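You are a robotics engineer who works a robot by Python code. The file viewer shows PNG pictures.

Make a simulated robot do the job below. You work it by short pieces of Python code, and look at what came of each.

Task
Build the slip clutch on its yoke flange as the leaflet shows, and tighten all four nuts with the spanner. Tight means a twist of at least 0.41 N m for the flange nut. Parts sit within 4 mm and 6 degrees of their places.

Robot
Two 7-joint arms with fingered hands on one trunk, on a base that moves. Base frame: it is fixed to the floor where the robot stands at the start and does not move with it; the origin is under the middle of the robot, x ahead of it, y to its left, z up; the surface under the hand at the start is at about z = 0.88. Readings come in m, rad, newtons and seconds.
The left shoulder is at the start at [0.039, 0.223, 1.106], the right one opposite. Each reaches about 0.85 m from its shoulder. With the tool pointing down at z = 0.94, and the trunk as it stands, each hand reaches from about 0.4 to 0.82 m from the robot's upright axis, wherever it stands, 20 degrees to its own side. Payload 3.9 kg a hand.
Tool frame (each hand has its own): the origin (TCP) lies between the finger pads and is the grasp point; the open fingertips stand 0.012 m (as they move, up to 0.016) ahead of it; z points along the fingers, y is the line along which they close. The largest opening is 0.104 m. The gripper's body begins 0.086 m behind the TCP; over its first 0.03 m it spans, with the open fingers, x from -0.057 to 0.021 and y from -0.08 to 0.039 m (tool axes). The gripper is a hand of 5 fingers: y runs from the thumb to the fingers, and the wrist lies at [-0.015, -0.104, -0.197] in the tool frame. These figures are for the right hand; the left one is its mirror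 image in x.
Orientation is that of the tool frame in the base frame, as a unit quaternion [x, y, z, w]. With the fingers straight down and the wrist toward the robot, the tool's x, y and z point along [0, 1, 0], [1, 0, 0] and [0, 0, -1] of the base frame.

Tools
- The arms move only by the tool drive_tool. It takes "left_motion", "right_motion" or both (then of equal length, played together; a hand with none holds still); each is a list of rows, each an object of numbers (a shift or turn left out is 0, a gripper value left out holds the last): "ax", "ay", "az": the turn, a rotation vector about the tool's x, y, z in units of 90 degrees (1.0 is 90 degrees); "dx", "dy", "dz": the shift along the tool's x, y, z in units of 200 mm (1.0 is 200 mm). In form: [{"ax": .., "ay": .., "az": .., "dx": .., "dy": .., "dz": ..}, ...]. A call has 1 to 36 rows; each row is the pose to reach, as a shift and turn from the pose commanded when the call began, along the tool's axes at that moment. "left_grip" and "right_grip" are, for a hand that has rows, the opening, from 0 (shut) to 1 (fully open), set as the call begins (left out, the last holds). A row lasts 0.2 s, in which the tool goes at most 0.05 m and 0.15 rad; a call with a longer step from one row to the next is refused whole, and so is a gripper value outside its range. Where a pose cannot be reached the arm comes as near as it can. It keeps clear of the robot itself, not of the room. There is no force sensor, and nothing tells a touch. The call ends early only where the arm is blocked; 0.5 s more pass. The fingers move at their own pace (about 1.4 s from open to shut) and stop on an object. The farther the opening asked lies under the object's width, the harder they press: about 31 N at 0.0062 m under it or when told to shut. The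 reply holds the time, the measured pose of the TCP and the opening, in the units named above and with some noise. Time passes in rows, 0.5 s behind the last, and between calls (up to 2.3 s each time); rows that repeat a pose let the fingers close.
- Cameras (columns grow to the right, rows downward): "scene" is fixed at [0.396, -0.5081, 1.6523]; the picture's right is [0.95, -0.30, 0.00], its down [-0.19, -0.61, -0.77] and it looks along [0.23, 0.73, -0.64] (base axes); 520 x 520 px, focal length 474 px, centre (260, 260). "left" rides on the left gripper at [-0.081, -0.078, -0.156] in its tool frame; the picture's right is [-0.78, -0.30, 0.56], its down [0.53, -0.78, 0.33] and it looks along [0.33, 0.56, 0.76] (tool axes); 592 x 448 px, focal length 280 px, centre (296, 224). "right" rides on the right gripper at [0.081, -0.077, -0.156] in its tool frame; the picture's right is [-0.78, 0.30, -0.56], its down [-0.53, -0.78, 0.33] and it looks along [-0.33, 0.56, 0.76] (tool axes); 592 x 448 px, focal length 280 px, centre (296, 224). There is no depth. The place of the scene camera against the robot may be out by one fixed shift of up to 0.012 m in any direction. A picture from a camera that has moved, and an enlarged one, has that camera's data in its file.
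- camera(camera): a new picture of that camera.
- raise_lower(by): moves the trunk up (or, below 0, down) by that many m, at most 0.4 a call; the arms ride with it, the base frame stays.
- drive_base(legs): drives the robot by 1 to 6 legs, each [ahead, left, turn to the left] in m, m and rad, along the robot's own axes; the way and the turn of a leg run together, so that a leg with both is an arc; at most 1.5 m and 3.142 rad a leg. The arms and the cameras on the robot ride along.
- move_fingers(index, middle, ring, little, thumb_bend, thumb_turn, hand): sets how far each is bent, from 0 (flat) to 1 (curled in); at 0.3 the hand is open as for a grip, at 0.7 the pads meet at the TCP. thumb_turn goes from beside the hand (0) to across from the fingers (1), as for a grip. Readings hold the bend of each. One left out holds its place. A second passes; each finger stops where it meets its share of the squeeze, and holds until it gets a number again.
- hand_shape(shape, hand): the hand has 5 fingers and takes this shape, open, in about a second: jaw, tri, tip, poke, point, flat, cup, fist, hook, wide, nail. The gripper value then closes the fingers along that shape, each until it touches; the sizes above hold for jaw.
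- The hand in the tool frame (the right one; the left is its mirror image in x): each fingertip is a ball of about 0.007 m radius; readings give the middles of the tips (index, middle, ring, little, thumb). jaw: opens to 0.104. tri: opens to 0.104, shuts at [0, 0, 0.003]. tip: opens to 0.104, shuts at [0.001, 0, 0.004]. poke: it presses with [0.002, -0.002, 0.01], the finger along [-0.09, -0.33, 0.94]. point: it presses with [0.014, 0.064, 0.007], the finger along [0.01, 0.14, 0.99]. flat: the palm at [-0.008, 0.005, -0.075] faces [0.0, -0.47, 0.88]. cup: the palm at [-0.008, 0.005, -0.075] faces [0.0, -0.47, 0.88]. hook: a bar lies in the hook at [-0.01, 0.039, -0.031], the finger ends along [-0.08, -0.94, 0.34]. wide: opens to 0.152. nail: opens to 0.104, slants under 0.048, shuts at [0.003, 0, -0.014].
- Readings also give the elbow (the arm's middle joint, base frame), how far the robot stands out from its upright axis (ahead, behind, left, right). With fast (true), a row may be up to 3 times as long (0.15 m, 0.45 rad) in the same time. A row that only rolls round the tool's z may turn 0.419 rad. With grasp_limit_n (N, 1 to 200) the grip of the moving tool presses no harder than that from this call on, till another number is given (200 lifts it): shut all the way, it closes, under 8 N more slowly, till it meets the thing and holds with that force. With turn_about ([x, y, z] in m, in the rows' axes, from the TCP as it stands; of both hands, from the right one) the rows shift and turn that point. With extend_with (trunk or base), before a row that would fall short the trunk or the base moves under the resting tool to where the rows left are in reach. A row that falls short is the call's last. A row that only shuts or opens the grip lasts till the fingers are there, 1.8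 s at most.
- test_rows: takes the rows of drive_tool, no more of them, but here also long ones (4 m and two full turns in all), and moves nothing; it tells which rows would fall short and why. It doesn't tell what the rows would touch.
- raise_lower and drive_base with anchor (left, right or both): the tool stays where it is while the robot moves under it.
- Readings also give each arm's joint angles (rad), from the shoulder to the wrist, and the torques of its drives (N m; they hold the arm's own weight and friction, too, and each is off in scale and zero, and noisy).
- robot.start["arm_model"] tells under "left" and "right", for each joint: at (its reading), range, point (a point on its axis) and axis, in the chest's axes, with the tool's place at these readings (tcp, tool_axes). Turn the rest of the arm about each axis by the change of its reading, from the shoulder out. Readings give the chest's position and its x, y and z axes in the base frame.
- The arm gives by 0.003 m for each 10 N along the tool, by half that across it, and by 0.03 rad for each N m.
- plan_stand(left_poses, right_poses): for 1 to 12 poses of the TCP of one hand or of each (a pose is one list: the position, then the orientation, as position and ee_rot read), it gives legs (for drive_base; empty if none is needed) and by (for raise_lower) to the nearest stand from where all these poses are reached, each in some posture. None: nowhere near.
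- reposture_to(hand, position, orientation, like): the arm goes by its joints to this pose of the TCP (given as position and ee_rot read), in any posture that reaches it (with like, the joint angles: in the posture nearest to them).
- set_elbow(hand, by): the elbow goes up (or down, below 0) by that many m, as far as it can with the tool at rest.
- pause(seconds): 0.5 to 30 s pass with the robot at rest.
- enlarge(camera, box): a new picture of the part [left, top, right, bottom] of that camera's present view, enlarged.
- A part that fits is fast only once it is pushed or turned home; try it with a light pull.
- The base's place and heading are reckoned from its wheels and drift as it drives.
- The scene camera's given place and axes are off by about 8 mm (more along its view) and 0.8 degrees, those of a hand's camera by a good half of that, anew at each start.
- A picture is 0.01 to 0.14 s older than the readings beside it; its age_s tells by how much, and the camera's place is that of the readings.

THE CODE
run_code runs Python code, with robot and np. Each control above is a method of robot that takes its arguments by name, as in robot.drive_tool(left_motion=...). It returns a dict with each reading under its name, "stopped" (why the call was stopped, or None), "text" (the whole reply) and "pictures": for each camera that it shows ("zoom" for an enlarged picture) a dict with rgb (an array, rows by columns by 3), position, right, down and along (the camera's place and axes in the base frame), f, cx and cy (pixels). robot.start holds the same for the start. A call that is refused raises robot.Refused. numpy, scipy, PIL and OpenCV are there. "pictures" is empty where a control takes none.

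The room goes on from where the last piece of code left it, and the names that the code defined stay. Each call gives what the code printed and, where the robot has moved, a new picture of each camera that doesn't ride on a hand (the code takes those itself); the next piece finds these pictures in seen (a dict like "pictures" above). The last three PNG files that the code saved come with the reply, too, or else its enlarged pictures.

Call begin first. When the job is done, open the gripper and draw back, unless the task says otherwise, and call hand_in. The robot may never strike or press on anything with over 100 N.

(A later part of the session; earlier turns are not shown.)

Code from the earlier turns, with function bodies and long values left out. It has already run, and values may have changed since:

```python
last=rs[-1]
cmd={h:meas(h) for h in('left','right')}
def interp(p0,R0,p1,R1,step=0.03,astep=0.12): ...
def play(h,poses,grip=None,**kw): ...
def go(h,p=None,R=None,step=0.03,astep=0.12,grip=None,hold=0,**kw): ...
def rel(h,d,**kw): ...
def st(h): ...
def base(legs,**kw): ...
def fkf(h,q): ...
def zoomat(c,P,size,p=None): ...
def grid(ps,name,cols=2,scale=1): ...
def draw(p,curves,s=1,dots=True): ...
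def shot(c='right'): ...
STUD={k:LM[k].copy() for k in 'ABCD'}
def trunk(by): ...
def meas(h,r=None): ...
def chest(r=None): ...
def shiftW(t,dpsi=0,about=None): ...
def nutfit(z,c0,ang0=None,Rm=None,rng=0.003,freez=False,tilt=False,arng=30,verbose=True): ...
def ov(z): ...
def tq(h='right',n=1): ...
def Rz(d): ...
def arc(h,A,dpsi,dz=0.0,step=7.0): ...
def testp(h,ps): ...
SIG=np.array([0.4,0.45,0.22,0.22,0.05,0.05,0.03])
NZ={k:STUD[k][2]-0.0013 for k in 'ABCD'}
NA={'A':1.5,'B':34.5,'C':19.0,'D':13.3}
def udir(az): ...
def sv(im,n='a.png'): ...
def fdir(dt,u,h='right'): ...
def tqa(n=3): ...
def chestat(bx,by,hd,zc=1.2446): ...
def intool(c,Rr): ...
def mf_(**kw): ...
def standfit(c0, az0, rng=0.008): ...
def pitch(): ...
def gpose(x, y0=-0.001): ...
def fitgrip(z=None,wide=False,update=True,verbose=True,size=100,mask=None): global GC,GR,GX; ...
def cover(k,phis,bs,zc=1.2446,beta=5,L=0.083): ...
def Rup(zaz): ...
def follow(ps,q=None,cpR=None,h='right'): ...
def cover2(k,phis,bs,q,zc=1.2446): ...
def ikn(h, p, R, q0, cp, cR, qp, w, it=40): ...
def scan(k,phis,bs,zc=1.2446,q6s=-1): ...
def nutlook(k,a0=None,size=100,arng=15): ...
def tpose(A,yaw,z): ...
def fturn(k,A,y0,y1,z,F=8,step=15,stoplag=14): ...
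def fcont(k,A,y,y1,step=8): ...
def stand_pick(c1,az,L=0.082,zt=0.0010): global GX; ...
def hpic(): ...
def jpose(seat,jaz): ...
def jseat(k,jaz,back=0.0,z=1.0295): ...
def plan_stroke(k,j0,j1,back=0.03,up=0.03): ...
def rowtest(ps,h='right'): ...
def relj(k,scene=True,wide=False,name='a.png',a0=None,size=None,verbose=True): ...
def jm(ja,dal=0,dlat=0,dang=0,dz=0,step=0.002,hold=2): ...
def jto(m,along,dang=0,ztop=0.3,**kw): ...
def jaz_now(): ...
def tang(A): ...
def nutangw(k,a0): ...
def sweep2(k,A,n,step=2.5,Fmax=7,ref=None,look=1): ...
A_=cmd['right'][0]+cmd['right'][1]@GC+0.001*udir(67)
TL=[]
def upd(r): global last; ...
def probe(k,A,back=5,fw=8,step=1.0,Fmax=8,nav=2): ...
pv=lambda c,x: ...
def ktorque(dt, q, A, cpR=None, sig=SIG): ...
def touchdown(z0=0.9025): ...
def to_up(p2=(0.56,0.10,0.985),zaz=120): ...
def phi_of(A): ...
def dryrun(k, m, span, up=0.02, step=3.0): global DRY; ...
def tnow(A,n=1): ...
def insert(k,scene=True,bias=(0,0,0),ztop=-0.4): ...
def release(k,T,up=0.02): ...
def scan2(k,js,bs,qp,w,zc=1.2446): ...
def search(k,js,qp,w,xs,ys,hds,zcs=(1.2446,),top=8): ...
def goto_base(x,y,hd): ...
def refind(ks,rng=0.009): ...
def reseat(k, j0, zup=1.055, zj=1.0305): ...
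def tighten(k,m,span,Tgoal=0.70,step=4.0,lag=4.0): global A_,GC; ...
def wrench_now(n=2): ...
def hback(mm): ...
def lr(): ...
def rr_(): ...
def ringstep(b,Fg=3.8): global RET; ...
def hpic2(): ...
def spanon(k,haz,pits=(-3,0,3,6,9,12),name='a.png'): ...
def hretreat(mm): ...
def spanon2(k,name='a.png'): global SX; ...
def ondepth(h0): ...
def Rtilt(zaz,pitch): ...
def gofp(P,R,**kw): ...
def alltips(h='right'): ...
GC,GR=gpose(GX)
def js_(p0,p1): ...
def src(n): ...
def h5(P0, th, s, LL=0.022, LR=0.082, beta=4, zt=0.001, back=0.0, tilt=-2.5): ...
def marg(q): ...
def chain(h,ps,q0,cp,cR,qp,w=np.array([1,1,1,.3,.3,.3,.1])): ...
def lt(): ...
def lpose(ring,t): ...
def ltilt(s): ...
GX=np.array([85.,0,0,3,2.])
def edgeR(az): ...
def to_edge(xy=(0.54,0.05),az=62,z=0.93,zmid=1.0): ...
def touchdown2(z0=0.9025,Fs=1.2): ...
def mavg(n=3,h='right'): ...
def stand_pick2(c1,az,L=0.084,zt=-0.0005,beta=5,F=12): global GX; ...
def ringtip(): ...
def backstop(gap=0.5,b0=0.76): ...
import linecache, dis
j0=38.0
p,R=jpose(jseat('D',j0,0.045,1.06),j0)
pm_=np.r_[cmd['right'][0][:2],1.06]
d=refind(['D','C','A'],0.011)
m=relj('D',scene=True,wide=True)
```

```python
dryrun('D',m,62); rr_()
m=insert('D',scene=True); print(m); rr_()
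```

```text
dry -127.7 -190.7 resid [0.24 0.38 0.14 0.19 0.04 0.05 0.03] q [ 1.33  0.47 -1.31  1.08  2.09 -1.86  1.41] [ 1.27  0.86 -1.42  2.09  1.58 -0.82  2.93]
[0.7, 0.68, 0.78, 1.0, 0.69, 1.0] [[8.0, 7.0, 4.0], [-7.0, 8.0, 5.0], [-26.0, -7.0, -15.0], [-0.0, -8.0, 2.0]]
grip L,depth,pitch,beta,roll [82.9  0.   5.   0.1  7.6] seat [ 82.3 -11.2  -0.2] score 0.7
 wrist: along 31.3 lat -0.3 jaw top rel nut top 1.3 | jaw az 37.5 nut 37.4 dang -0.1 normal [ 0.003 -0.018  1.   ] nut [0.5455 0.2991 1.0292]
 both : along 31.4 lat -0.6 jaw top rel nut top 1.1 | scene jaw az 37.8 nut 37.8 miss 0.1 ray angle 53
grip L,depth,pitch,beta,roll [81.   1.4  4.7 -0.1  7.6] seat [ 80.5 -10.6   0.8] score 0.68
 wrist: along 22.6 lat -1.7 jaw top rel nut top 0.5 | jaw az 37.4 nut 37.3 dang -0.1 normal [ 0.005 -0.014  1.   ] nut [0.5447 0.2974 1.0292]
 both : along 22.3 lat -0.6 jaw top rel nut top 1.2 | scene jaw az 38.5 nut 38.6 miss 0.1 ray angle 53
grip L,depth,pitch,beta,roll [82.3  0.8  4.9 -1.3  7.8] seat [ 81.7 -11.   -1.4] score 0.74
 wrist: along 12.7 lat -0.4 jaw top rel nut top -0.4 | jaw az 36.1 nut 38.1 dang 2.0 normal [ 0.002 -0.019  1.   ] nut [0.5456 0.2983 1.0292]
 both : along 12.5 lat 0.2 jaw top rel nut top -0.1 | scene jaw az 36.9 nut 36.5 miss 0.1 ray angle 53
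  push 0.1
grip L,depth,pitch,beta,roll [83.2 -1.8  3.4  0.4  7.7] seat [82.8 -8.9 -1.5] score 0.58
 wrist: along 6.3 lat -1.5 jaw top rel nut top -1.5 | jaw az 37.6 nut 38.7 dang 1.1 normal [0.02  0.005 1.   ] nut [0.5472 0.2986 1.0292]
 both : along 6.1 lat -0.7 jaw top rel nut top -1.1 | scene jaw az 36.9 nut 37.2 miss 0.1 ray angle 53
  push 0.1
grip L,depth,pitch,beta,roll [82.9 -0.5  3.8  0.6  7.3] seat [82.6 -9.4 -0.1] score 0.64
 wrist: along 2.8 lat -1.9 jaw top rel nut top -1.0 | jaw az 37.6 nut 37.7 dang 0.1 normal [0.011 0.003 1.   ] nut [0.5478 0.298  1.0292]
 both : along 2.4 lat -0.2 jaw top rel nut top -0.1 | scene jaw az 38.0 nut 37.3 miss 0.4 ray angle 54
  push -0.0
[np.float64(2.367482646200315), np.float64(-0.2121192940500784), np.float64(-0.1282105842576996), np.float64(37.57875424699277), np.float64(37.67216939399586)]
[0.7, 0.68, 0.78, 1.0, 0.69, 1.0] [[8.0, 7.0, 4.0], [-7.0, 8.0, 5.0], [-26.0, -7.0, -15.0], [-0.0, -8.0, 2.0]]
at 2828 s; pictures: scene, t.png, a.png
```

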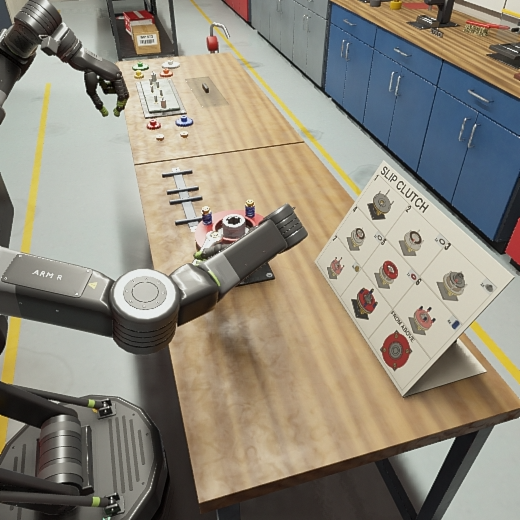

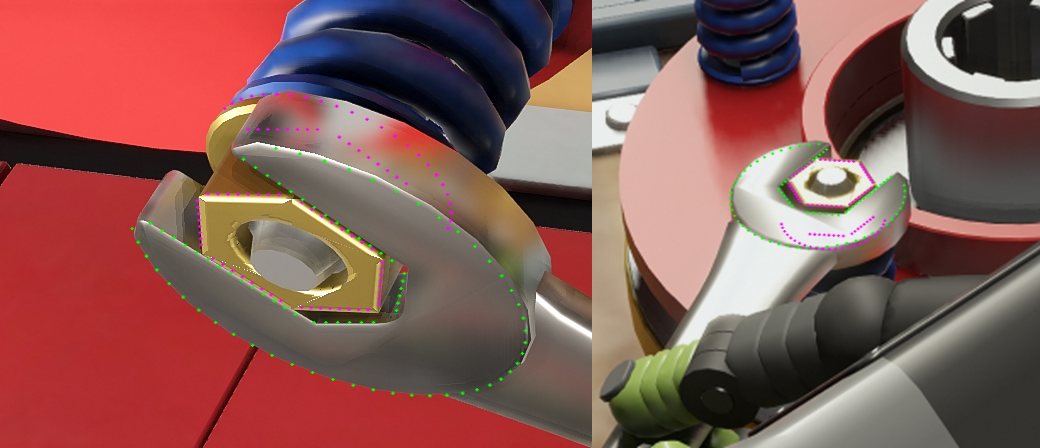

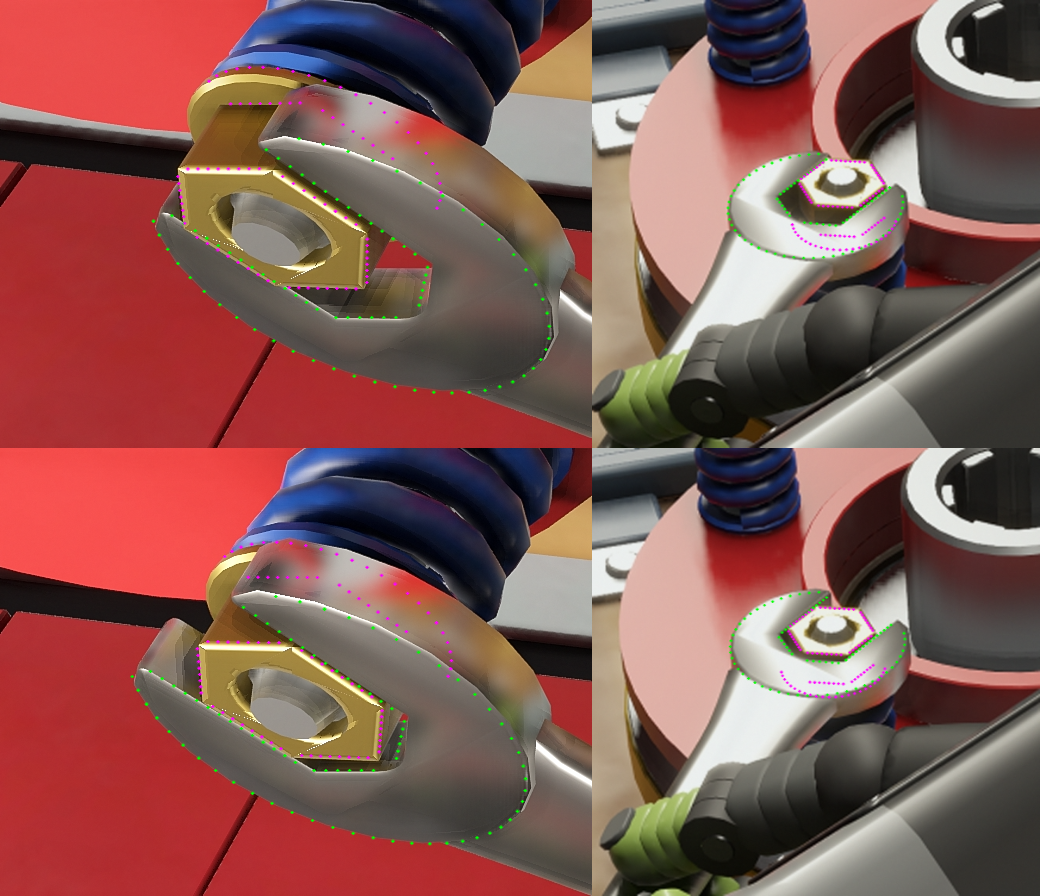

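```python
def ktorque2(dt,q,A,sig):
    cp,cR=chest(); p,R,J=fkf('right',q); p=cp+cR@p; J=np.vstack([cR@J[:3],cR@J[3:]]); phi,_,L=tang(A)
    B=np.zeros((6,6)); B[:3,0]=udir(phi-90); B[:3,1]=udir(phi); B[2,2]=1; B[5,3]=-1; B[3:,4]=udir(phi); B[3:,5]=udir(phi-90)
    H=J.T@B/sig[:,None]; P=np.linalg.inv(H.T@H+np.diag(1/np.array([20,3,1.5,0.12,0.05,0.05])**2)); w=P@H.T@(dt/sig); g=np.array([L,0,0,1,0,0])
    return g@w,np.sqrt(g@P@g),w
def tnow2(A,n=1):
    x=(phi_of(A)-DRY[0]+180)%360-180; t=tqa(n) if n>1 else tq(); dt=t-pv(DRY[1],x)
    T,s,w=ktorque2(dt,last['right_joint angles'],A,SIG/np.sqrt(min(n,3))); F,sg=fdir(dt,tang(A)[1]); return T,s,w,F
SK={}
def tstart(k,m):
    global A_
    al,lat,dz,ja,an=m; A_=cmd['right'][0]+cmd['right'][1]@GC+udir(ja)*max(al-0.7,0)/1000; NA[k]=an
    SK.update(k=k,a0=an,done=0.,lag=0.,e0=mavg(2)-cmd['right'][0],GX0=GX.copy(),Ts=[],adv=0.,ims=[],rate=0.,hist=[])
def tgo(span,Tgoal=1.1,step=3.0,lagmax=8.0):
    global GC
    k=SK['k']
    while SK['done']<span-0.1:
        d=min(step,span-SK['done']); p,R=arc('right',A_,-d,-0.0015/360*d)[-1]
        e=meas('right')[0]-cmd['right'][0]-SK['e0']; phi,tv,L=tang(A_); lm=np.degrees(-(e@tv)/L)
        want=float(np.clip(lm+0.5*d*(1-SK['rate'])*(SK['done']>2),0,lagmax)); dl=float(np.clip(0.7*(want-SK['lag']),-1,d)); SK['lag']+=dl; R=Rz(dl)@R
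        r=play('right',[(p,R)]*2); SK['done']+=d
        T,s,w,F=tnow2(A_); z=fitgrip(verbose=False); aprev=NA[k]; a,z2,sc=nutangw(k,NA[k]-d*max(SK['rate'],0.3)); NA[k]=a
        SK['rate']=float(np.clip(0.5*SK['rate']+0.5*(aprev-a)/d,0,1)); SK['Ts'].append(T); SK['ims'].append(ov(z2)); Tt=np.array(last['right_fingertips'])*1000
        e=meas('right')[0]-cmd['right'][0]-SK['e0']; phi,tv,L=tang(A_); SK['hist'].append((SK['done'],a,T,F))
        print(f"{SK['done']:.0f} nut {a-SK['a0']:.1f} ({sc:.2f}) T {T:.2f}+-{s:.2f} F {F:.1f} w",w.round(1)[:3],w.round(2)[3:],f"def {-(e@tv)*1000:.1f} lag {SK['lag']:.1f} grip",GX.round(1),'ring',Tt[2,1:].round(0),'y',Tt[[0,1,4],1].round(0))
        if np.mean(SK['Ts'][-2:])>Tgoal and len(SK['Ts'])>1 or T>Tgoal+0.15 or r.get('stopped'): print('torque reached'); break
        if GX[1]<-4.5 or abs(GX[3])>10 or Tt[2,1]>-1 or abs(GX[2])>9: print('grip moved'); break
    T,s,w,F=tnow2(A_,3); print(f"END nut turned {NA[k]-SK['a0']:.1f} now {NA[k]%60:.1f} T {T:.2f}+-{s:.2f} F {F:.1f}",w.round(2))
    grid(SK['ims'][-2:]+[zoomat('right',meas('right')[0]+0.01*meas('right')[1][:,0],170)['rgb']],'b.png',3,0.8); return T
tstart('D',m); T=tgo(24,1.1,2.5)
```

```text
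2 nut -0.4 (0.60) T 0.02+-0.09 F -0.2 w [-0.2  0.5  0.1] [ 0.04 -0.01  0.03] def -0.9 lag 0.0 grip [81.7 -0.5  4.5 -0.3  8. ] ring [ -7. -15.] y [ 7.  8. -8.]
5 nut -1.1 (0.60) T 0.26+-0.09 F 2.6 w [ 2.  -0.3  0.9] [0.09 0.02 0.03] def 0.3 lag 0.4 grip [82.   0.1  4.4  0.2  6.8] ring [ -7. -15.] y [ 7.  8. -8.]
8 nut -2.5 (0.59) T 0.46+-0.09 F 4.3 w [4.4 0.5 0.1] [0.09 0.   0.  ] def 2.1 lag 1.0 grip [80.9 -0.9  3.8  0.8  6.6] ring [ -8. -15.] y [ 7.  8. -8.]
10 nut -4.8 (0.60) T 0.45+-0.09 F 5.0 w [4.8 0.3 0.5] [0.04 0.02 0.03] def 1.5 lag 1.8 grip [83.5  0.6  3.6  0.2  6.8] ring [ -8. -15.] y [ 7.  8. -7.]
12 nut -7.8 (0.60) T 0.44+-0.09 F 4.6 w [ 4.4 -0.   0.5] [0.06 0.03 0.03] def 2.3 lag 1.6 grip [83.3  1.4  4.7 -0.4  7.2] ring [ -8. -15.] y [ 7.  8. -7.]
15 nut -9.6 (0.60) T 0.52+-0.09 F 5.5 w [5.5 0.2 0. ] [0.06 0.   0.  ] def 3.0 lag 1.6 grip [83.5  0.   4.1 -0.8  6.9] ring [ -8. -15.] y [ 7.  8. -7.]
18 nut -11.5 (0.58) T 0.55+-0.08 F 5.4 w [ 5.7  0.5 -0.2] [0.07 0.02 0.01] def 3.4 lag 2.1 grip [82.8  0.8  4.8  1.7  7.4] ring [ -8. -15.] y [ 7.  8. -7.]
20 nut -13.7 (0.60) T 0.62+-0.08 F 6.6 w [6.4 1.4 0.2] [0.08 0.03 0.02] def 3.3 lag 2.4 grip [83.2 -0.6  4.3  0.6  7.4] ring [ -8. -15.] y [ 7.  8. -7.]
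22 nut -15.6 (0.60) T 0.66+-0.08 F 7.1 w [ 7.4  1.2 -0.5] [ 0.05 -0.01  0.01] def 3.7 lag 2.4 grip [81.2  0.8  4.6 -1.4  6.8] ring [-10. -15.] y [ 7.  8. -7.]
24 nut -16.0 (0.61) T 0.87+-0.08 F 10.0 w [9.7 1.7 0.1] [0.06 0.   0.03] def 5.7 lag 2.6 grip [81.1  0.9  4.7  0.5  7.3] ring [ -9. -16.] y [ 8.  9. -7.]
END nut turned -16.0 now 21.7 T 0.92+-0.07 F 9.9 [ 9.99  1.54 -0.17  0.08  0.02  0.06]
at 2836 s; pictures: scene, b.png
```

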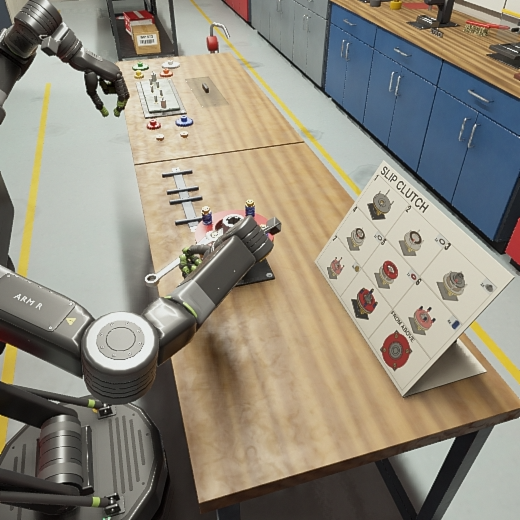

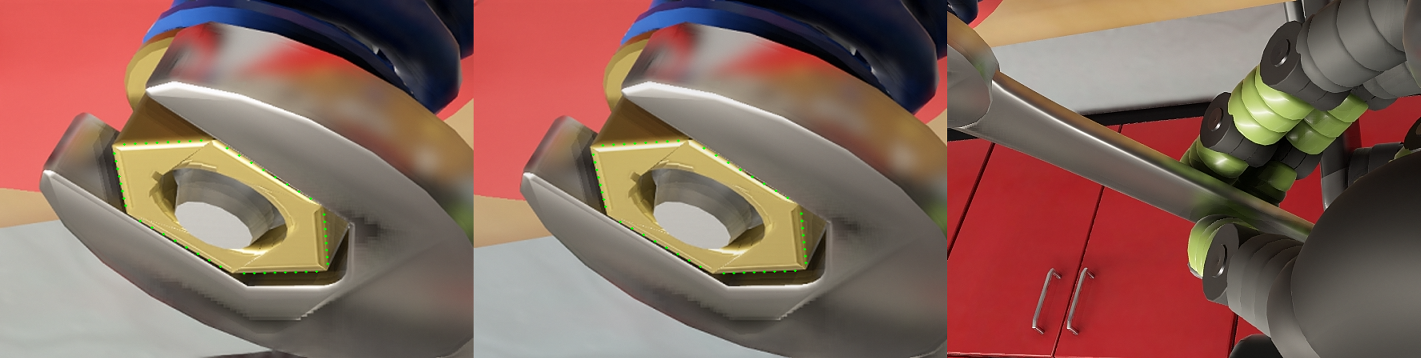

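```python
T=tgo(28.5,1.15,1.5)
```

```text
26 nut -15.9 (0.61) T 1.46+-0.08 F 12.0 w [13.7  1.  -1.3] [0.31 0.03 0.08] def 7.8 lag 3.8 grip [81.6  0.5  4.1  0.6  7.2] ring [ -9. -16.] y [ 8. 10. -7.]
torque reached
END nut turned -15.9 now 21.8 T 1.43+-0.07 F 12.3 [13.6   0.97 -0.9   0.29  0.03  0.1 ]
at 2838 s; pictures: scene, b.png
```

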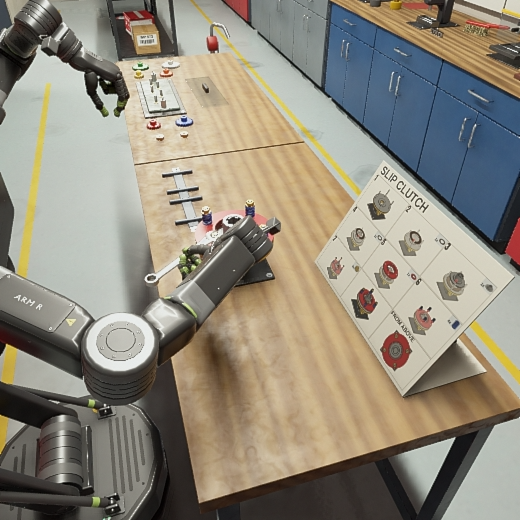

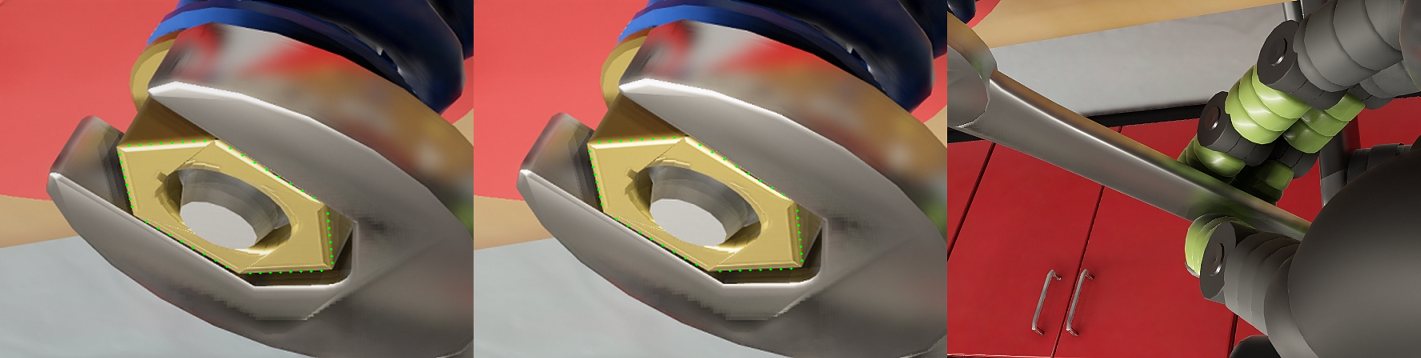

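```python
def release2(up=0.02,extra=2.0):
    k=SK['k']; e=mavg(2)-cmd['right'][0]-SK['e0']; phi,tv,L=tang(A_); back=max(0,np.degrees(-(e@tv)/L))+extra
    ps=arc('right',A_,back,step=1.5); n=len(ps); ps=[(p,Rz(-SK['lag']*(i+1)/n)@R) for i,(p,R) in enumerate(ps)]
    play('right',ps+[ps[-1]]); SK['lag']=0; print('back',round(back,1),'err',((meas('right')[0]-cmd['right'][0]-SK['e0'])*1000).round(1))
    fitgrip(); ja=jaz_now(); ja=ja+(NA[k]-ja+30)%60-30; t0=tq()
    jm(ja,dal=-9,step=0.002,hold=1); F=fdir(tq()-t0,udir(ja))[0]; print('jaw az',round(jaz_now(),1),'nut',round(ja,1),'pull',round(-F,1))
    jm(ja,dal=-19,step=0.003,hold=1); rr_()
    z=zoomat('right',np.r_[STUD[k][:2],NZ[k]]-0.014*udir(ja),125); fitgrip(z,wide=True); o1=z['ov']; c,a,_=nutfit(z,np.r_[STUD[k][:2],NZ[k]],NA[k],rng=0.005,arng=7.5); NA[k]=a%60
    sv(draw(z,[o1,z['ov']]),'a.png')
    if up: rel('right',[0,0,up],step=0.005,hold=1)
release2(0.03)
```

```text
back 7.3 err [-0.8  1.9  0.1]
grip L,depth,pitch,beta,roll [83.3 -4.   4.3  0.6  6.8] seat [ 82.8 -10.3  -3.4] score 0.66
jaw az 19.9 nut 21.8 pull 2.4
[0.69, 0.67, 0.78, 1.0, 0.69, 1.0] [[8.0, 8.0, 4.0], [-7.0, 10.0, 5.0], [-25.0, -7.0, -15.0], [-1.0, -6.0, 2.0]]
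grip L,depth,pitch,beta,roll [81.7 -0.1  4.9 -1.   8.6] seat [ 81.1 -10.9  -2. ] score 0.59
nut [0.5446 0.2976 1.0292] ang 22.6 score 0.64 axis [0. 0. 1.]
at 2845 s; pictures: scene, a.png
```

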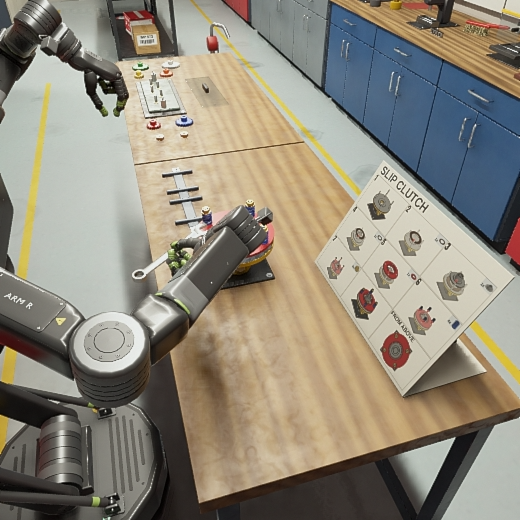

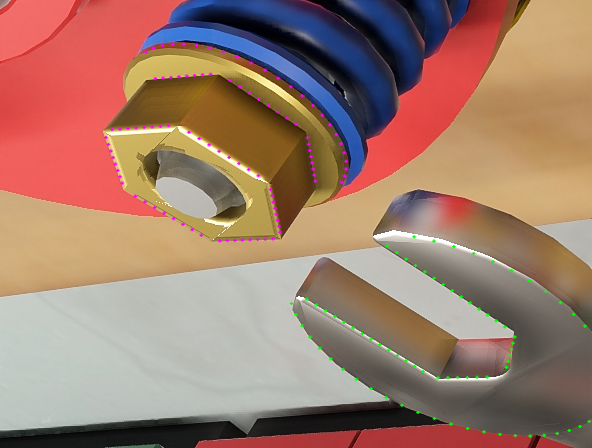

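```python
import time
GXs=GX.copy(); GCs,GRs=GC.copy(),GR.copy()
GC,GR=gpose(np.array([82,0,2,1,6.]))
def scan3(k,js,bs,qp,w,zc):
    cp,cR=chestat(*bs,zc=zc); q=qp.copy(); Q=[]
    ps=[jpose(jseat(k,js[0],0.03),js[0])]+[jpose(jseat(k,j),j) for j in js]+[jpose(jseat(k,js[-1],0.03),js[-1])]
    for p,R in ps:
        q,ok=ikn('right',p,R,q,cp,cR,qp,w,it=25 if Q else 45); Q.append(q)
        if not ok: return -1+len(Q)*0.01,np.array(Q)
    Q=np.array(Q); 
    if np.abs(np.diff(Q,axis=0)).max()>1.0: return -0.5,Q
    return min(marg(q) for q in Q),Q
def search3(k,js,qp,w,xs,ys,hds,zcs=(1.2446,),top=6):
    t=time.time(); o=[]
    for bx in xs:
        for by in ys:
            for hd in hds:
                for zc in zcs:
                    mm,Q=scan3(k,js,(bx,by,hd),np.array(qp,float),np.array(w,float),zc); o.append((mm,round(bx,2),round(by,2),hd,zc,Q[0].round(1),Q[-1].round(1)))
    o.sort(key=lambda t:-t[0]); print(k,js[0],js[-1],'took',round(time.time()-t))
    for r in o[:top]: print('   ',round(r[0],2),*r[1:])
    return o
wv=[.5,.5,.5,.3,1,.3,.3]
o=search3('A',[345,325,305,282],[0.3,1.7,-0.8,1.4,2.4,-0.7,1.7],wv,(-0.1,0.0,0.1,0.2),(0.6,0.75,0.9,1.05),(-40,-20,0,20))
o=search3('A',[303,283,263,240],[0.6,0.5,-0.3,1.6,0,-1.5,-2.0],wv,(-0.1,0.0,0.1,0.2),(0.45,0.6,0.75,0.9),(-20,0,20,40))
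GC,GR=GCs,GRs
```

```text
A 345 282 took 3
    0.26 -0.1 0.75 20 1.2446 [ 0.4  1.5 -0.7  1.2  2.4 -1.4  1.4] [-0.6  2.2 -0.2  2.   2.6  0.3  2.7]
    0.19 0.1 0.9 0 1.2446 [ 0.5  1.5 -0.7  1.2  2.3 -1.7  1.2] [ 0.1  1.9 -0.8  2.2  2.4 -0.   2.3]
    0.14 0.2 0.9 -20 1.2446 [ 1.   1.2 -1.   1.2  2.1 -1.8  1.3] [ 0.4  1.5 -0.8  2.2  1.6 -0.5  2.9]
    0.12 0.0 0.75 20 1.2446 [ 0.6  1.9 -1.2  1.6  2.7 -1.1  1.2] [-0.3  2.2 -0.6  2.4  2.7  0.5  2.4]
    0.11 0.2 0.9 0 1.2446 [ 0.5  1.8 -1.1  1.4  2.7 -1.5  0.9] [ 0.8  2.1 -1.5  2.4  2.5 -0.1  2. ]
    0.06 0.1 0.75 0 1.2446 [ 0.4  1.6 -0.7  1.8  2.4 -1.2  1.5] [-0.7  2.4 -0.1  2.4  2.7  0.6  2.5]
A 303 240 took 2
    0.02 0.1 0.6 0 1.2446 [ 0.4  1.  -0.7  2.5  0.8 -1.  -2.8] [ 0.7  0.2 -1.   2.  -0.1 -1.9 -2. ]
    -0.98 0.0 0.45 20 1.2446 [ 0.2  0.3 -0.3  2.3  0.4 -1.6 -3. ] [ 0.2  0.3 -0.2  2.3  0.5 -1.6 -3. ]
    -0.98 0.1 0.45 0 1.2446 [ 0.3  0.2 -0.7  2.4  0.3 -1.6 -2.9] [ 0.3  0.2 -0.6  2.4  0.4 -1.6 -3. ]
    -0.98 0.2 0.45 -20 1.2446 [ 0.3  0.1 -1.1  2.4  0.3 -1.6 -3. ] [ 0.3  0.1 -0.9  2.4  0.4 -1.6 -3. ]
    -0.99 -0.1 0.45 -20 1.2446 [ 0.6 -0.4 -0.4  1.4  0.4 -1.4 -3. ] [ 0.6 -0.4 -0.4  1.4  0.4 -1.4 -3. ]
    -0.99 -0.1 0.45 0 1.2446 [ 0.5 -0.1 -0.3  1.7  0.4 -1.5 -3. ] [ 0.5 -0.1 -0.3  1.7  0.4 -1.5 -3. ]
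at 2845 s; pictures: none, as the robot has not moved
```

```python
GC,GR=gpose(np.array([82,0,2,1,6.]))
def opt3(k,js,x0,qp0,w,n=500,seed=0,xmax=0.27):
    rg=np.random.default_rng(seed); x=np.array(x0,float); qp=np.array(qp0,float); w=np.array(w,float)
    def ev(x,qp):
        if x[3]>1.28 or x[3]<1.0 or x[0]>xmax-0.1*abs(np.sin(np.radians(x[2]))): return -9,None
        return scan3(k,js,x[:3],qp,w,x[3])
    b,Q=ev(x,qp)
    for i in range(n):
        s=rg.choice([1,0.4,0.15]); x2=x+s*rg.normal(size=4)*[0.05,0.05,10,0.03]; q2=qp+s*rg.normal(size=7)*0.2*(rg.random()<0.5)
        m2,Q2=ev(x2,q2)
        if m2>b: b,Q,x,qp=m2,Q2,x2,q2
    print(k,js[0],js[-1],'margin',round(b,2),x.round(3)); print(Q.round(2)); return x,Q
for x0 in ((-0.1,0.75,20,1.2446),(0.1,0.9,0,1.2446),(0.2,0.9,-20,1.2446)):
    opt3('A',[345,325,305,280],x0,[0.3,1.7,-0.8,1.4,2.4,-0.7,1.7],wv,n=700)
GC,GR=GCs,GRs
```

```text
A 345 280 margin 0.35 [-0.047  0.818 12.221  1.263]
[[ 0.56  1.4  -0.72  1.08  2.31 -1.55  1.36]
 [ 0.79  1.28 -0.84  0.88  2.22 -1.65  1.34]
 [ 0.38  1.54 -0.71  1.36  2.5  -1.09  1.6 ]
 [ 0.45  1.68 -0.91  1.69  2.51 -0.58  1.93]
 [-0.49  2.03 -0.26  1.94  2.45  0.13  2.57]
 [-0.58  2.13 -0.22  2.01  2.5   0.25  2.62]]
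A 345 280 margin 0.38 [0.023 0.828 4.852 1.271]
[[ 0.5   1.39 -0.68  1.24  2.29 -1.52  1.37]
 [ 0.69  1.29 -0.76  1.08  2.2  -1.62  1.37]
 [ 0.34  1.53 -0.68  1.49  2.45 -1.07  1.6 ]
 [ 0.38  1.67 -0.86  1.8   2.46 -0.56  1.92]
 [-0.55  2.05 -0.22  2.06  2.43  0.2   2.53]
 [-0.64  2.17 -0.18  2.13  2.48  0.33  2.56]]
A 345 280 margin 0.31 [  0.152   0.882 -10.814   1.279]
[[ 0.75  1.3  -0.91  1.24  2.2  -1.65  1.26]
 [ 0.9   1.21 -1.01  1.1   2.17 -1.7   1.25]
 [ 0.52  1.42 -0.78  1.49  2.31 -1.26  1.54]
 [ 0.28  1.6  -0.72  1.81  2.4  -0.74  1.79]
 [-0.51  1.9  -0.18  2.11  2.51  0.01  2.15]
 [-0.6   1.98 -0.14  2.2   2.53  0.14  2.18]]
at 2845 s; pictures: none, as the robot has not moved
```

```python
print(last['chest position'],last['trunk travel left (down, up)']); st('right')
ps=interp(*cmd['right'],np.array([0.42,0.18,1.13]),Rup(100),0.015,0.06); print(testp('right',ps)); play('right',ps+[ps[-1]]); st('right')
lg=goto_base(0.02,0.83,5); print(lg); base(lg); trunk(min(0.025,last['trunk travel left (down, up)'][1]-0.005)); rr_(); st('right'); z=fitgrip(wide=True)
ps=plan_stroke('A',303,278); print(rowtest(ps)); 
```

```text
[0.0387, 0.3238, 1.2396] [-0.353, 0.038]
right p [0.4507 0.2422 1.0537] err mm [ 1.8  1.4 -1.3] deg [-0.22  0.02  0.08] w 0.0027 q [ 1.28  0.75 -1.32  1.58  2.16 -1.51  1.8 ] t 2845.2
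every row is in reach
right p [0.4202 0.1822 1.1298] err mm [ 0.2  2.2 -0.2] deg [-0.22 -0.26 -0.02] w 0.0027 q [ 1.23  1.21 -1.17  1.98  2.29 -1.21  2.03] t 2847.5
[[-0.047836028170092866, 0.5089127276939632, 0.0], [0, 0, 0.09126646259971648]]
base [0.0162 0.8262 0.101 ]
[-0.0126, 0.8245, 1.2632] [-0.378, 0.013]
[0.69, 0.67, 0.78, 1.0, 0.69, 1.0] [[8.0, 8.0, 4.0], [-7.0, 10.0, 5.0], [-25.0, -7.0, -15.0], [-1.0, -6.0, 2.0]]
right p [0.3816 0.7225 1.1524] err mm [0. 0. 0.] deg [0. 0. 0.] w 0.0027 q [ 0.92  1.12 -0.78  1.98  2.17 -1.34  2.13] t 2852.6
grip L,depth,pitch,beta,roll [83.4  0.3  5.6 -0.5  9.5] seat [ 82.7 -12.1  -1. ] score 0.68
every row is in reach
right fingertips at the last pose, as now bent (base frame): [[0.516, 0.516, 1.019], [0.511, 0.53, 1.019], [0.489, 0.539, 1.04], [0.434, 0.527, 1.049], [0.514, 0.523, 1.034]]
at 2853 s; pictures: scene, 4798_zoom.png
```

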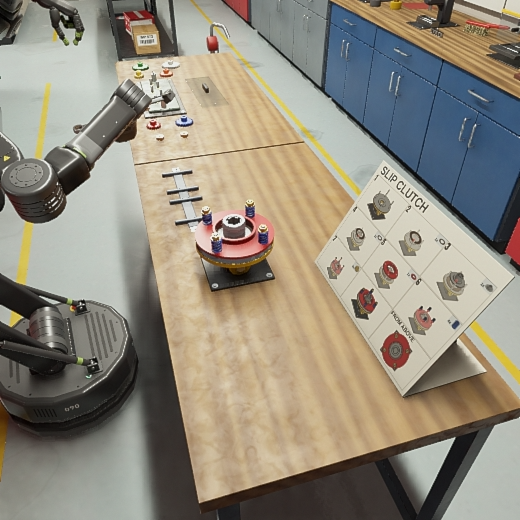

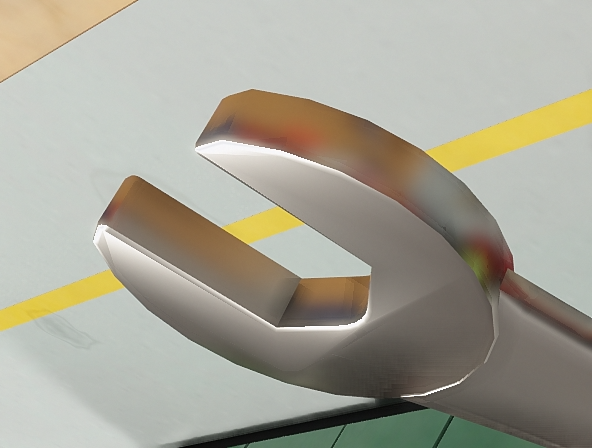

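```python
for j0,j1 in ((303,270),(303,262),(303,250),(345,280),(350,275)):
    print(j0,j1,rowtest(plan_stroke('A',j0,j1))[:330].split('right fingertips')[0])
p,R=jpose(jseat('A',320,0.05,1.075),320); ps=interp(*cmd['right'],np.array([0.44,0.62,1.13]),R,0.02,0.06); ps+=interp(*ps[-1],p,R,0.015,0.06); print(p,testp('right',ps))
play('right',ps+[ps[-1]]*2); st('right'); v=shot('right'); pts=np.array([np.r_[STUD[k][:2],NZ[k]] for k in 'ABCD']); sv(draw(v,[pts],s=1.5),'b.png')
d=refind(['A'],0.012); print(d)
```

```text
303 270 every row is in reach

303 262 every row is in reach

303 250 every row is in reach

345 280 every row is in reach

350 275 every row is in reach

[0.4333 0.4768 1.0711] every row is in reach
right p [0.4315 0.4794 1.0734] err mm [-1.8  2.6  2.3] deg [-0.18 -0.24  0.27] w 0.0027 q [ 0.7   1.72 -0.97  1.81  2.4  -0.97  1.93] t 2858.5
nut [0.5433 0.405  1.0292] ang 1.7 score 0.56 axis [0. 0. 1.]
A [-3.9 -4.3  0. ]
[0.0039 0.0043 0.    ]
at 2858 s; pictures: scene, b.png, a.png
```

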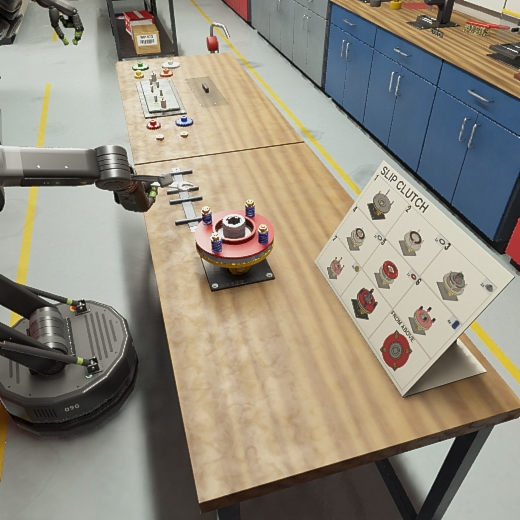

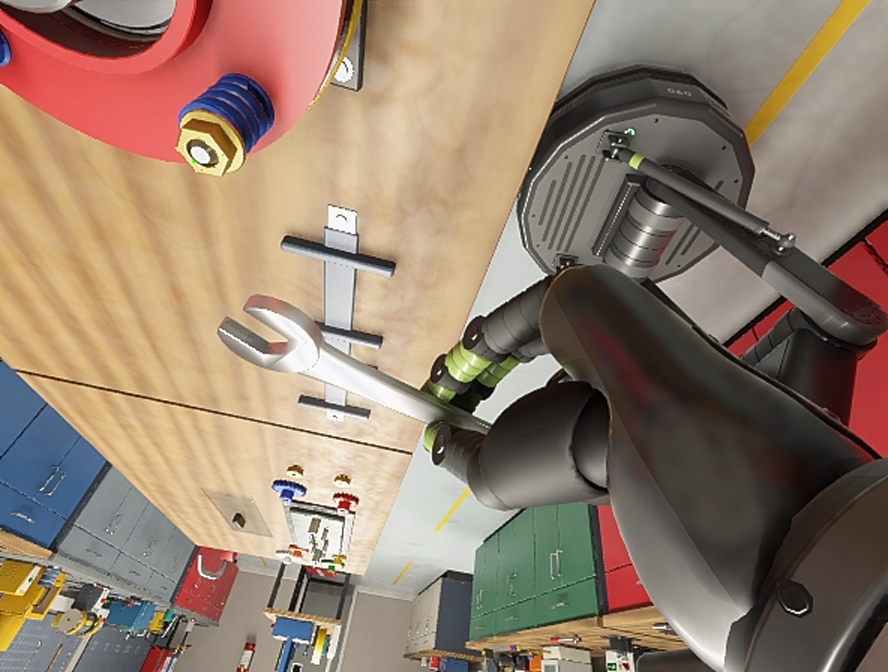

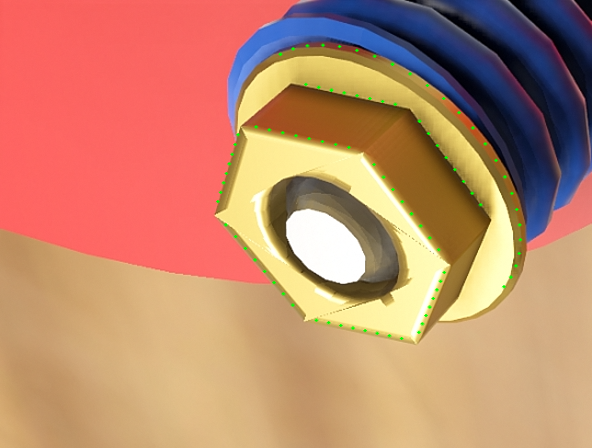

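```python
shiftW([0.0039,0.0043,0]); NA['A']=1.7
reseat('A',301.7); rr_(); m=relj('A',scene=True,wide=True)
n0=len(TL); dryrun('A',m,36); rr_()
for t,q,_,_ in TL[n0:][::2]: print(round(t,1),q.round(2))
```

```text
right p [0.4721 0.497  1.0297] err mm [-0.1  2.8  3.5] deg [ 0.14 -0.12  0.39] w 0.0027 q [ 0.59  1.68 -0.98  1.94  2.15 -0.56  2.35] t 2861.4
[0.69, 0.67, 0.78, 1.0, 0.69, 1.0] [[8.0, 8.0, 4.0], [-7.0, 10.0, 5.0], [-25.0, -7.0, -15.0], [-1.0, -6.0, 2.0]]
grip L,depth,pitch,beta,roll [83.7  1.5  4.2 -3.4 10. ] seat [ 83.1 -10.1  -4. ] score 0.57
 wrist: along 32.3 lat 0.5 jaw top rel nut top 3.6 | jaw az -61.7 nut 2.4 dang 4.2 normal [ 0.001 -0.01   1.   ] nut [0.546  0.4085 1.0292]
 both : along 32.3 lat 0.3 jaw top rel nut top 3.5 | scene jaw az -58.2 nut 3.5 miss 0.2 ray angle 28
dry 133.1 97.1 resid [0.61 0.3  0.47 0.47 0.04 0.09 0.03] q [ 0.61  1.67 -0.95  1.84  2.22 -0.66  2.28] [-0.62  2.4  -0.19  2.1   2.74  0.35  2.78]
[0.69, 0.67, 0.78, 1.0, 0.69, 1.0] [[8.0, 8.0, 4.0], [-7.0, 10.0, 5.0], [-25.0, -7.0, -15.0], [-1.0, -6.0, 2.0]]
2862.6 [ 0.6   1.7  -0.96  1.96  2.15 -0.59  2.37]
2865.0 [ 0.63  1.66 -0.96  1.77  2.31 -0.76  2.12]
2866.9 [ 0.61  1.67 -0.95  1.84  2.22 -0.66  2.28]
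2868.3 [ 0.58  1.68 -0.92  1.91  2.07 -0.56  2.52]
2869.5 [ 0.55  1.66 -0.89  1.97  1.84 -0.49  2.82]
2873.0 [-0.36  2.01 -0.27  2.02  2.32 -0.07  2.64]
2874.6 [-0.49  2.16 -0.23  2.05  2.42  0.12  2.73]
2876.7 [-0.56  2.3  -0.22  2.09  2.55  0.26  2.79]
2878.3 [-0.62  2.4  -0.19  2.1   2.74  0.35  2.78]
2882.6 [ 0.07  1.81 -0.55  1.96  2.41 -0.46  2.18]
at 2884 s; pictures: scene, a.png
```

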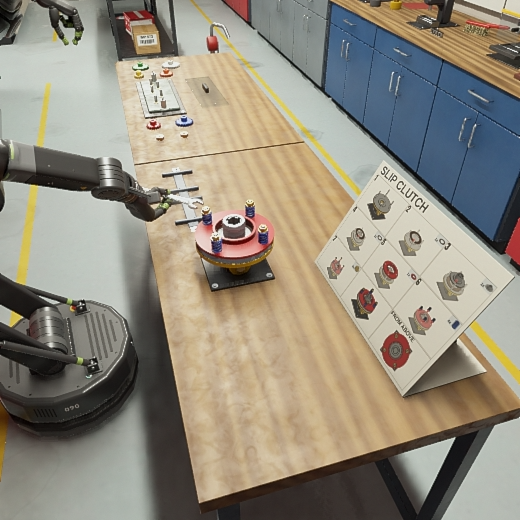

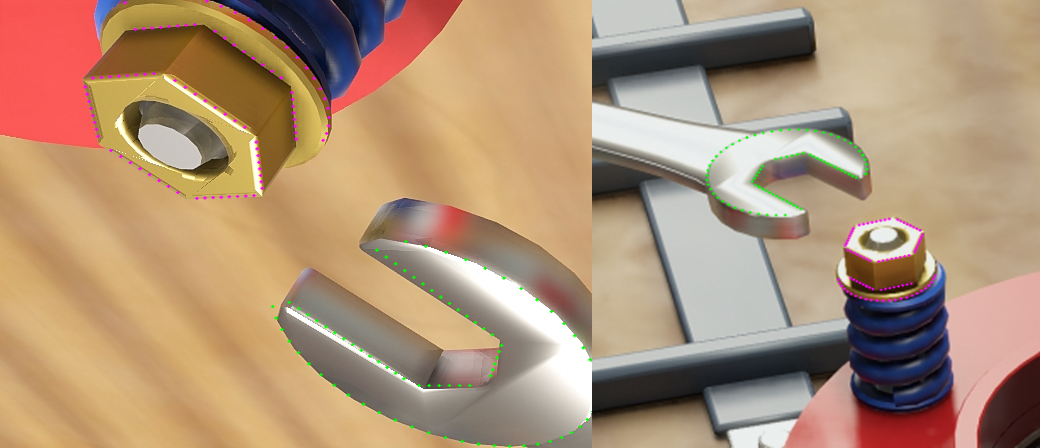

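```python
m=relj('A',scene=True,wide=True)
n0=len(TL); dryrun('A',m,27); rr_()
for t,q,_,_ in TL[n0:][::2]: print(round(t,1),q.round(2))
m=insert('A',scene=True); print(m); rr_()
```

```text
grip L,depth,pitch,beta,roll [83.4  0.2  3.9 -1.7 10.8] seat [82.9 -9.7 -2.8] score 0.49
 wrist: along 32.5 lat 1.4 jaw top rel nut top 1.7 | jaw az -60.6 nut 1.9 dang 2.6 normal [-0.005 -0.027  1.   ] nut [0.5465 0.4089 1.0292]
 both : along 32.3 lat 2.2 jaw top rel nut top 2.3 | scene jaw az -59.7 nut 3.7 miss 0.2 ray angle 28
dry 133.8 106.8 resid [0.3  0.31 0.2  0.17 0.04 0.06 0.02] q [ 0.09  1.75 -0.51  1.84  2.4  -0.57  2.17] [-0.52  2.25 -0.23  2.08  2.48  0.19  2.79]
[0.69, 0.67, 0.78, 1.0, 0.69, 1.0] [[8.0, 8.0, 4.0], [-7.0, 10.0, 5.0], [-25.0, -7.0, -15.0], [-1.0, -6.0, 2.0]]
2885.2 [ 0.07  1.81 -0.55  1.96  2.4  -0.47  2.19]
2887.9 [ 0.13  1.72 -0.53  1.78  2.44 -0.7   2.03]
2889.2 [ 0.09  1.75 -0.51  1.84  2.4  -0.57  2.17]
2890.4 [-0.01  1.79 -0.44  1.91  2.3  -0.44  2.36]
2892.1 [-0.17  1.87 -0.34  1.97  2.23 -0.28  2.56]
2893.5 [-0.36  2.01 -0.26  2.02  2.24 -0.07  2.73]
2895.0 [-0.49  2.19 -0.24  2.06  2.34  0.12  2.83]
2897.9 [ 0.13  1.74 -0.54  1.84  2.38 -0.59  2.17]
2901.4 [ 0.09  1.75 -0.59  1.95  2.34 -0.46  2.21]
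grip L,depth,pitch,beta,roll [83.7  1.1  4.5 -1.8 11.3] seat [ 83.1 -10.5  -2.2] score 0.51
 wrist: along 34.1 lat 2.3 jaw top rel nut top 1.2 | jaw az -60.7 nut 2.3 dang 3.0 normal [-0.019 -0.026  0.999] nut [0.5465 0.4084 1.0292]
 both : along 33.9 lat 2.8 jaw top rel nut top 1.5 | scene jaw az -61.1 nut 5.0 miss 0.2 ray angle 28
grip L,depth,pitch,beta,roll [84.2 -0.6  5.6 -1.4 10.7] seat [ 83.4 -12.1  -3.2] score 0.67
 wrist: along 19.8 lat 0.3 jaw top rel nut top 0.1 | jaw az -57.4 nut 2.0 dang -0.5 normal [-0.018 -0.011  1.   ] nut [0.5481 0.4097 1.0292]
 both : along 20.0 lat -0.5 jaw top rel nut top -0.4 | scene jaw az -56.9 nut 4.0 miss 0.1 ray angle 26
grip L,depth,pitch,beta,roll [84.3 -0.3  4.8 -3.6 11.1] seat [ 83.6 -10.9  -6.2] score 0.65
 wrist: along 12.4 lat 1.9 jaw top rel nut top 1.1 | jaw az -60.0 nut 2.7 dang 2.7 normal [-0.02  -0.017  1.   ] nut [0.5479 0.408  1.0292]
 both : along 12.6 lat 1.3 jaw top rel nut top 0.6 | scene jaw az -58.9 nut 2.7 miss 0.1 ray angle 25
  push -0.5
grip L,depth,pitch,beta,roll [84.5 -1.4  4.4 -2.4 10.5] seat [ 83.9 -10.4  -5.5] score 0.67
 wrist: along 6.0 lat 2.2 jaw top rel nut top 1.7 | jaw az -58.7 nut 1.7 dang 0.5 normal [-0.003 -0.019  1.   ] nut [0.5488 0.4086 1.0292]
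 both : along 6.4 lat 1.0 jaw top rel nut top 1.0 | scene jaw az -56.9 nut 2.3 miss 0.4 ray angle 25
  push -0.2
grip L,depth,pitch,beta,roll [85.2  0.5  5.2 -5.4 11. ] seat [ 84.1 -11.7  -8. ] score 0.67
 wrist: along 1.3 lat 0.4 jaw top rel nut top -0.8 | jaw az -61.7 nut 2.0 dang 3.7 normal [-0.023 -0.004  1.   ] nut [0.5461 0.4076 1.0292]
 both : along 1.5 lat 0.0 jaw top rel nut top -1.0 | scene jaw az -57.1 nut 4.6 miss 0.2 ray angle 25
  push -0.6
[np.float64(1.4744241817181256), np.float64(0.030559022320046654), np.float64(-1.0096536291324696), np.float64(-61.687373770643156), np.float64(2.0279312511784164)]
[0.69, 0.67, 0.78, 1.0, 0.69, 1.0] [[8.0, 8.0, 4.0], [-7.0, 9.0, 5.0], [-25.0, -7.0, -15.0], [-1.0, -6.0, 2.0]]
at 2907 s; pictures: scene, t.png, a.png
```

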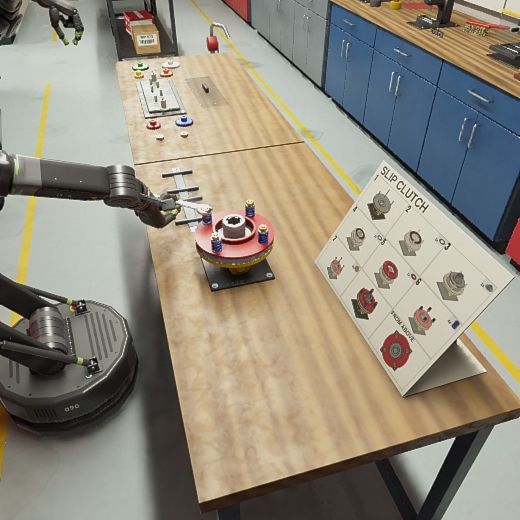

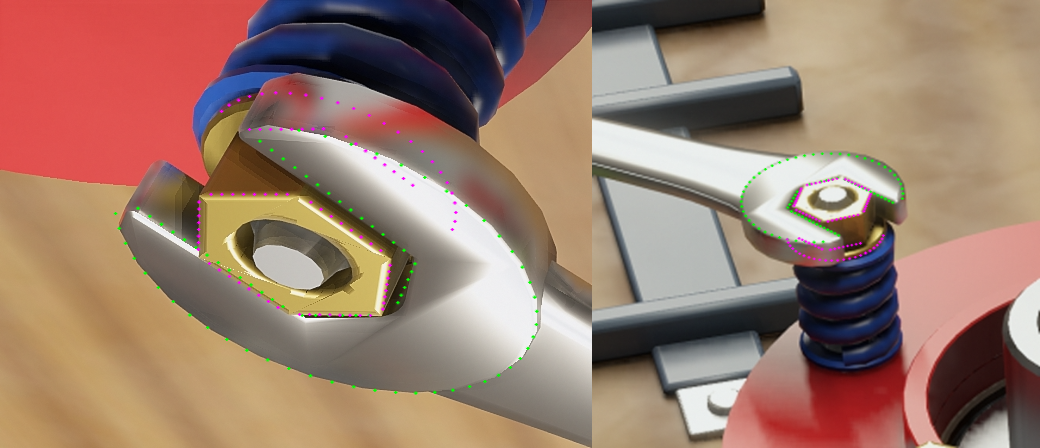

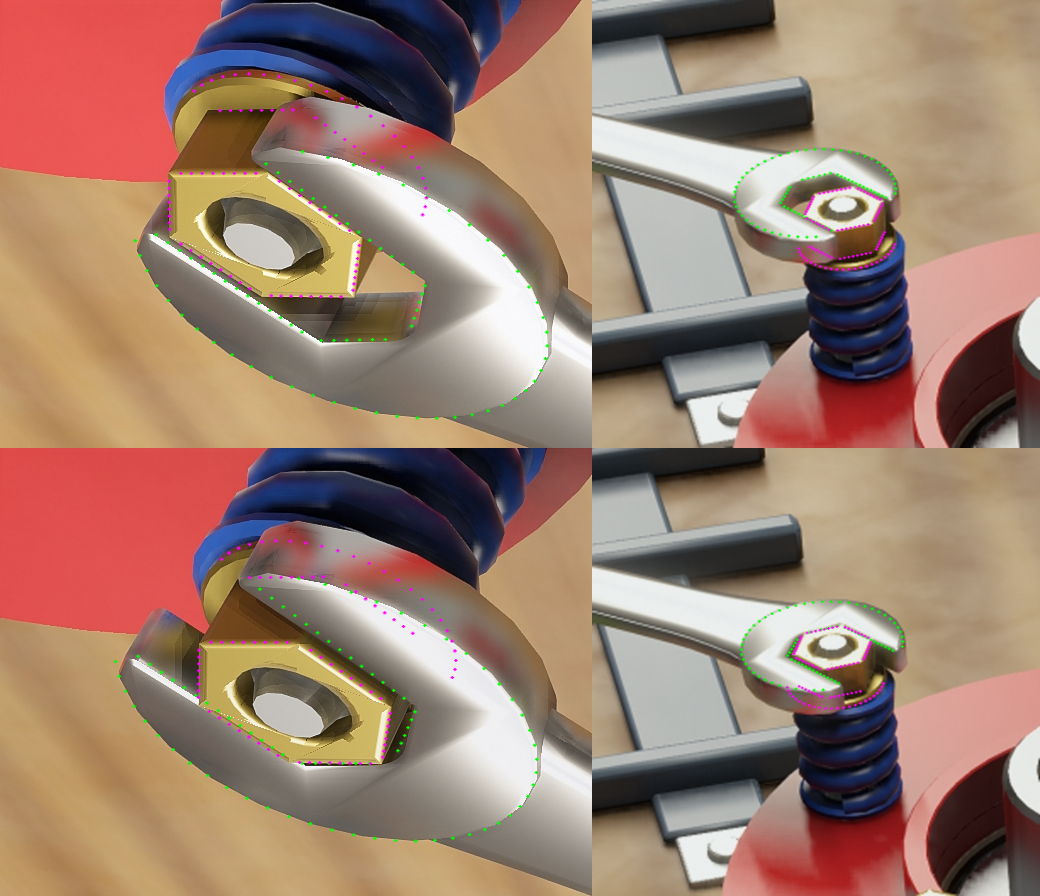

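```python
tstart('A',m); T=tgo(27,1.1,3.0)
```

```text
3 nut -0.9 (0.56) T 0.04+-0.09 F -0.3 w [0.2 1.6 0.6] [0.02 0.02 0.02] def 0.3 lag 0.0 grip [84.3  0.6  4.8 -5.7  9.5] ring [ -7. -15.] y [ 8.  9. -6.]
6 nut -3.8 (0.57) T 0.20+-0.10 F 1.9 w [1.3 1.3 1. ] [ 0.08 -0.01  0.  ] def -0.8 lag 1.0 grip [85.5  0.2  4.2 -6.6  9.7] ring [ -7. -15.] y [ 8.  9. -6.]
9 nut -7.4 (0.57) T 0.19+-0.11 F 2.4 w [0.9 0.8 1.5] [ 0.11  0.01 -0.01] def -0.7 lag 0.4 grip [84.3 -1.2  5.2 -4.5  9.5] ring [ -7. -15.] y [ 8.  9. -6.]
12 nut -10.3 (0.57) T 0.13+-0.12 F 3.0 w [ 0.6 -0.   1.8] [ 0.08  0.01 -0.03] def -0.5 lag 0.1 grip [84.1 -0.5  5.5 -5.1  9.8] ring [ -7. -15.] y [ 8.  9. -6.]
15 nut -13.3 (0.57) T 0.17+-0.13 F 3.6 w [0.5 0.3 2.3] [ 0.13  0.01 -0.03] def -0.4 lag 0.0 grip [84.1 -0.5  5.3 -4.8  9.4] ring [ -7. -15.] y [ 8.  9. -6.]
18 nut -15.9 (0.57) T 0.22+-0.15 F 3.1 w [ 1.5 -0.1  1.4] [ 0.09  0.04 -0.02] def -0.5 lag 0.0 grip [83.8 -0.1  4.8 -4.8  9.5] ring [ -7. -15.] y [ 8.  9. -6.]
21 nut -19.3 (0.57) T 0.46+-0.15 F 1.6 w [ 5.  -0.7 -2.5] [0.01 0.05 0.01] def -0.0 lag 0.0 grip [82.8 -0.2  4.4 -4.8  9.8] ring [ -7. -15.] y [ 8.  9. -6.]
24 nut -22.6 (0.57) T 0.33+-0.14 F 1.1 w [ 3.1  0.  -1.5] [0.05 0.02 0.  ] def -1.3 lag 0.0 grip [84.6 -0.5  5.6 -4.9  9.3] ring [ -7. -15.] y [ 8.  9. -6.]
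27 nut -25.6 (0.57) T 0.30+-0.12 F 1.6 w [ 2.9  0.3 -1. ] [ 0.03  0.02 -0.  ] def -1.0 lag 0.0 grip [83.2 -0.5  4.7 -5.2  9.5] ring [ -7. -15.] y [ 8.  9. -6.]
END nut turned -25.6 now 36.4 T 0.30+-0.09 F 1.9 [ 2.4   0.56 -0.41  0.09  0.   -0.03]
at 2916 s; pictures: scene, b.png
```

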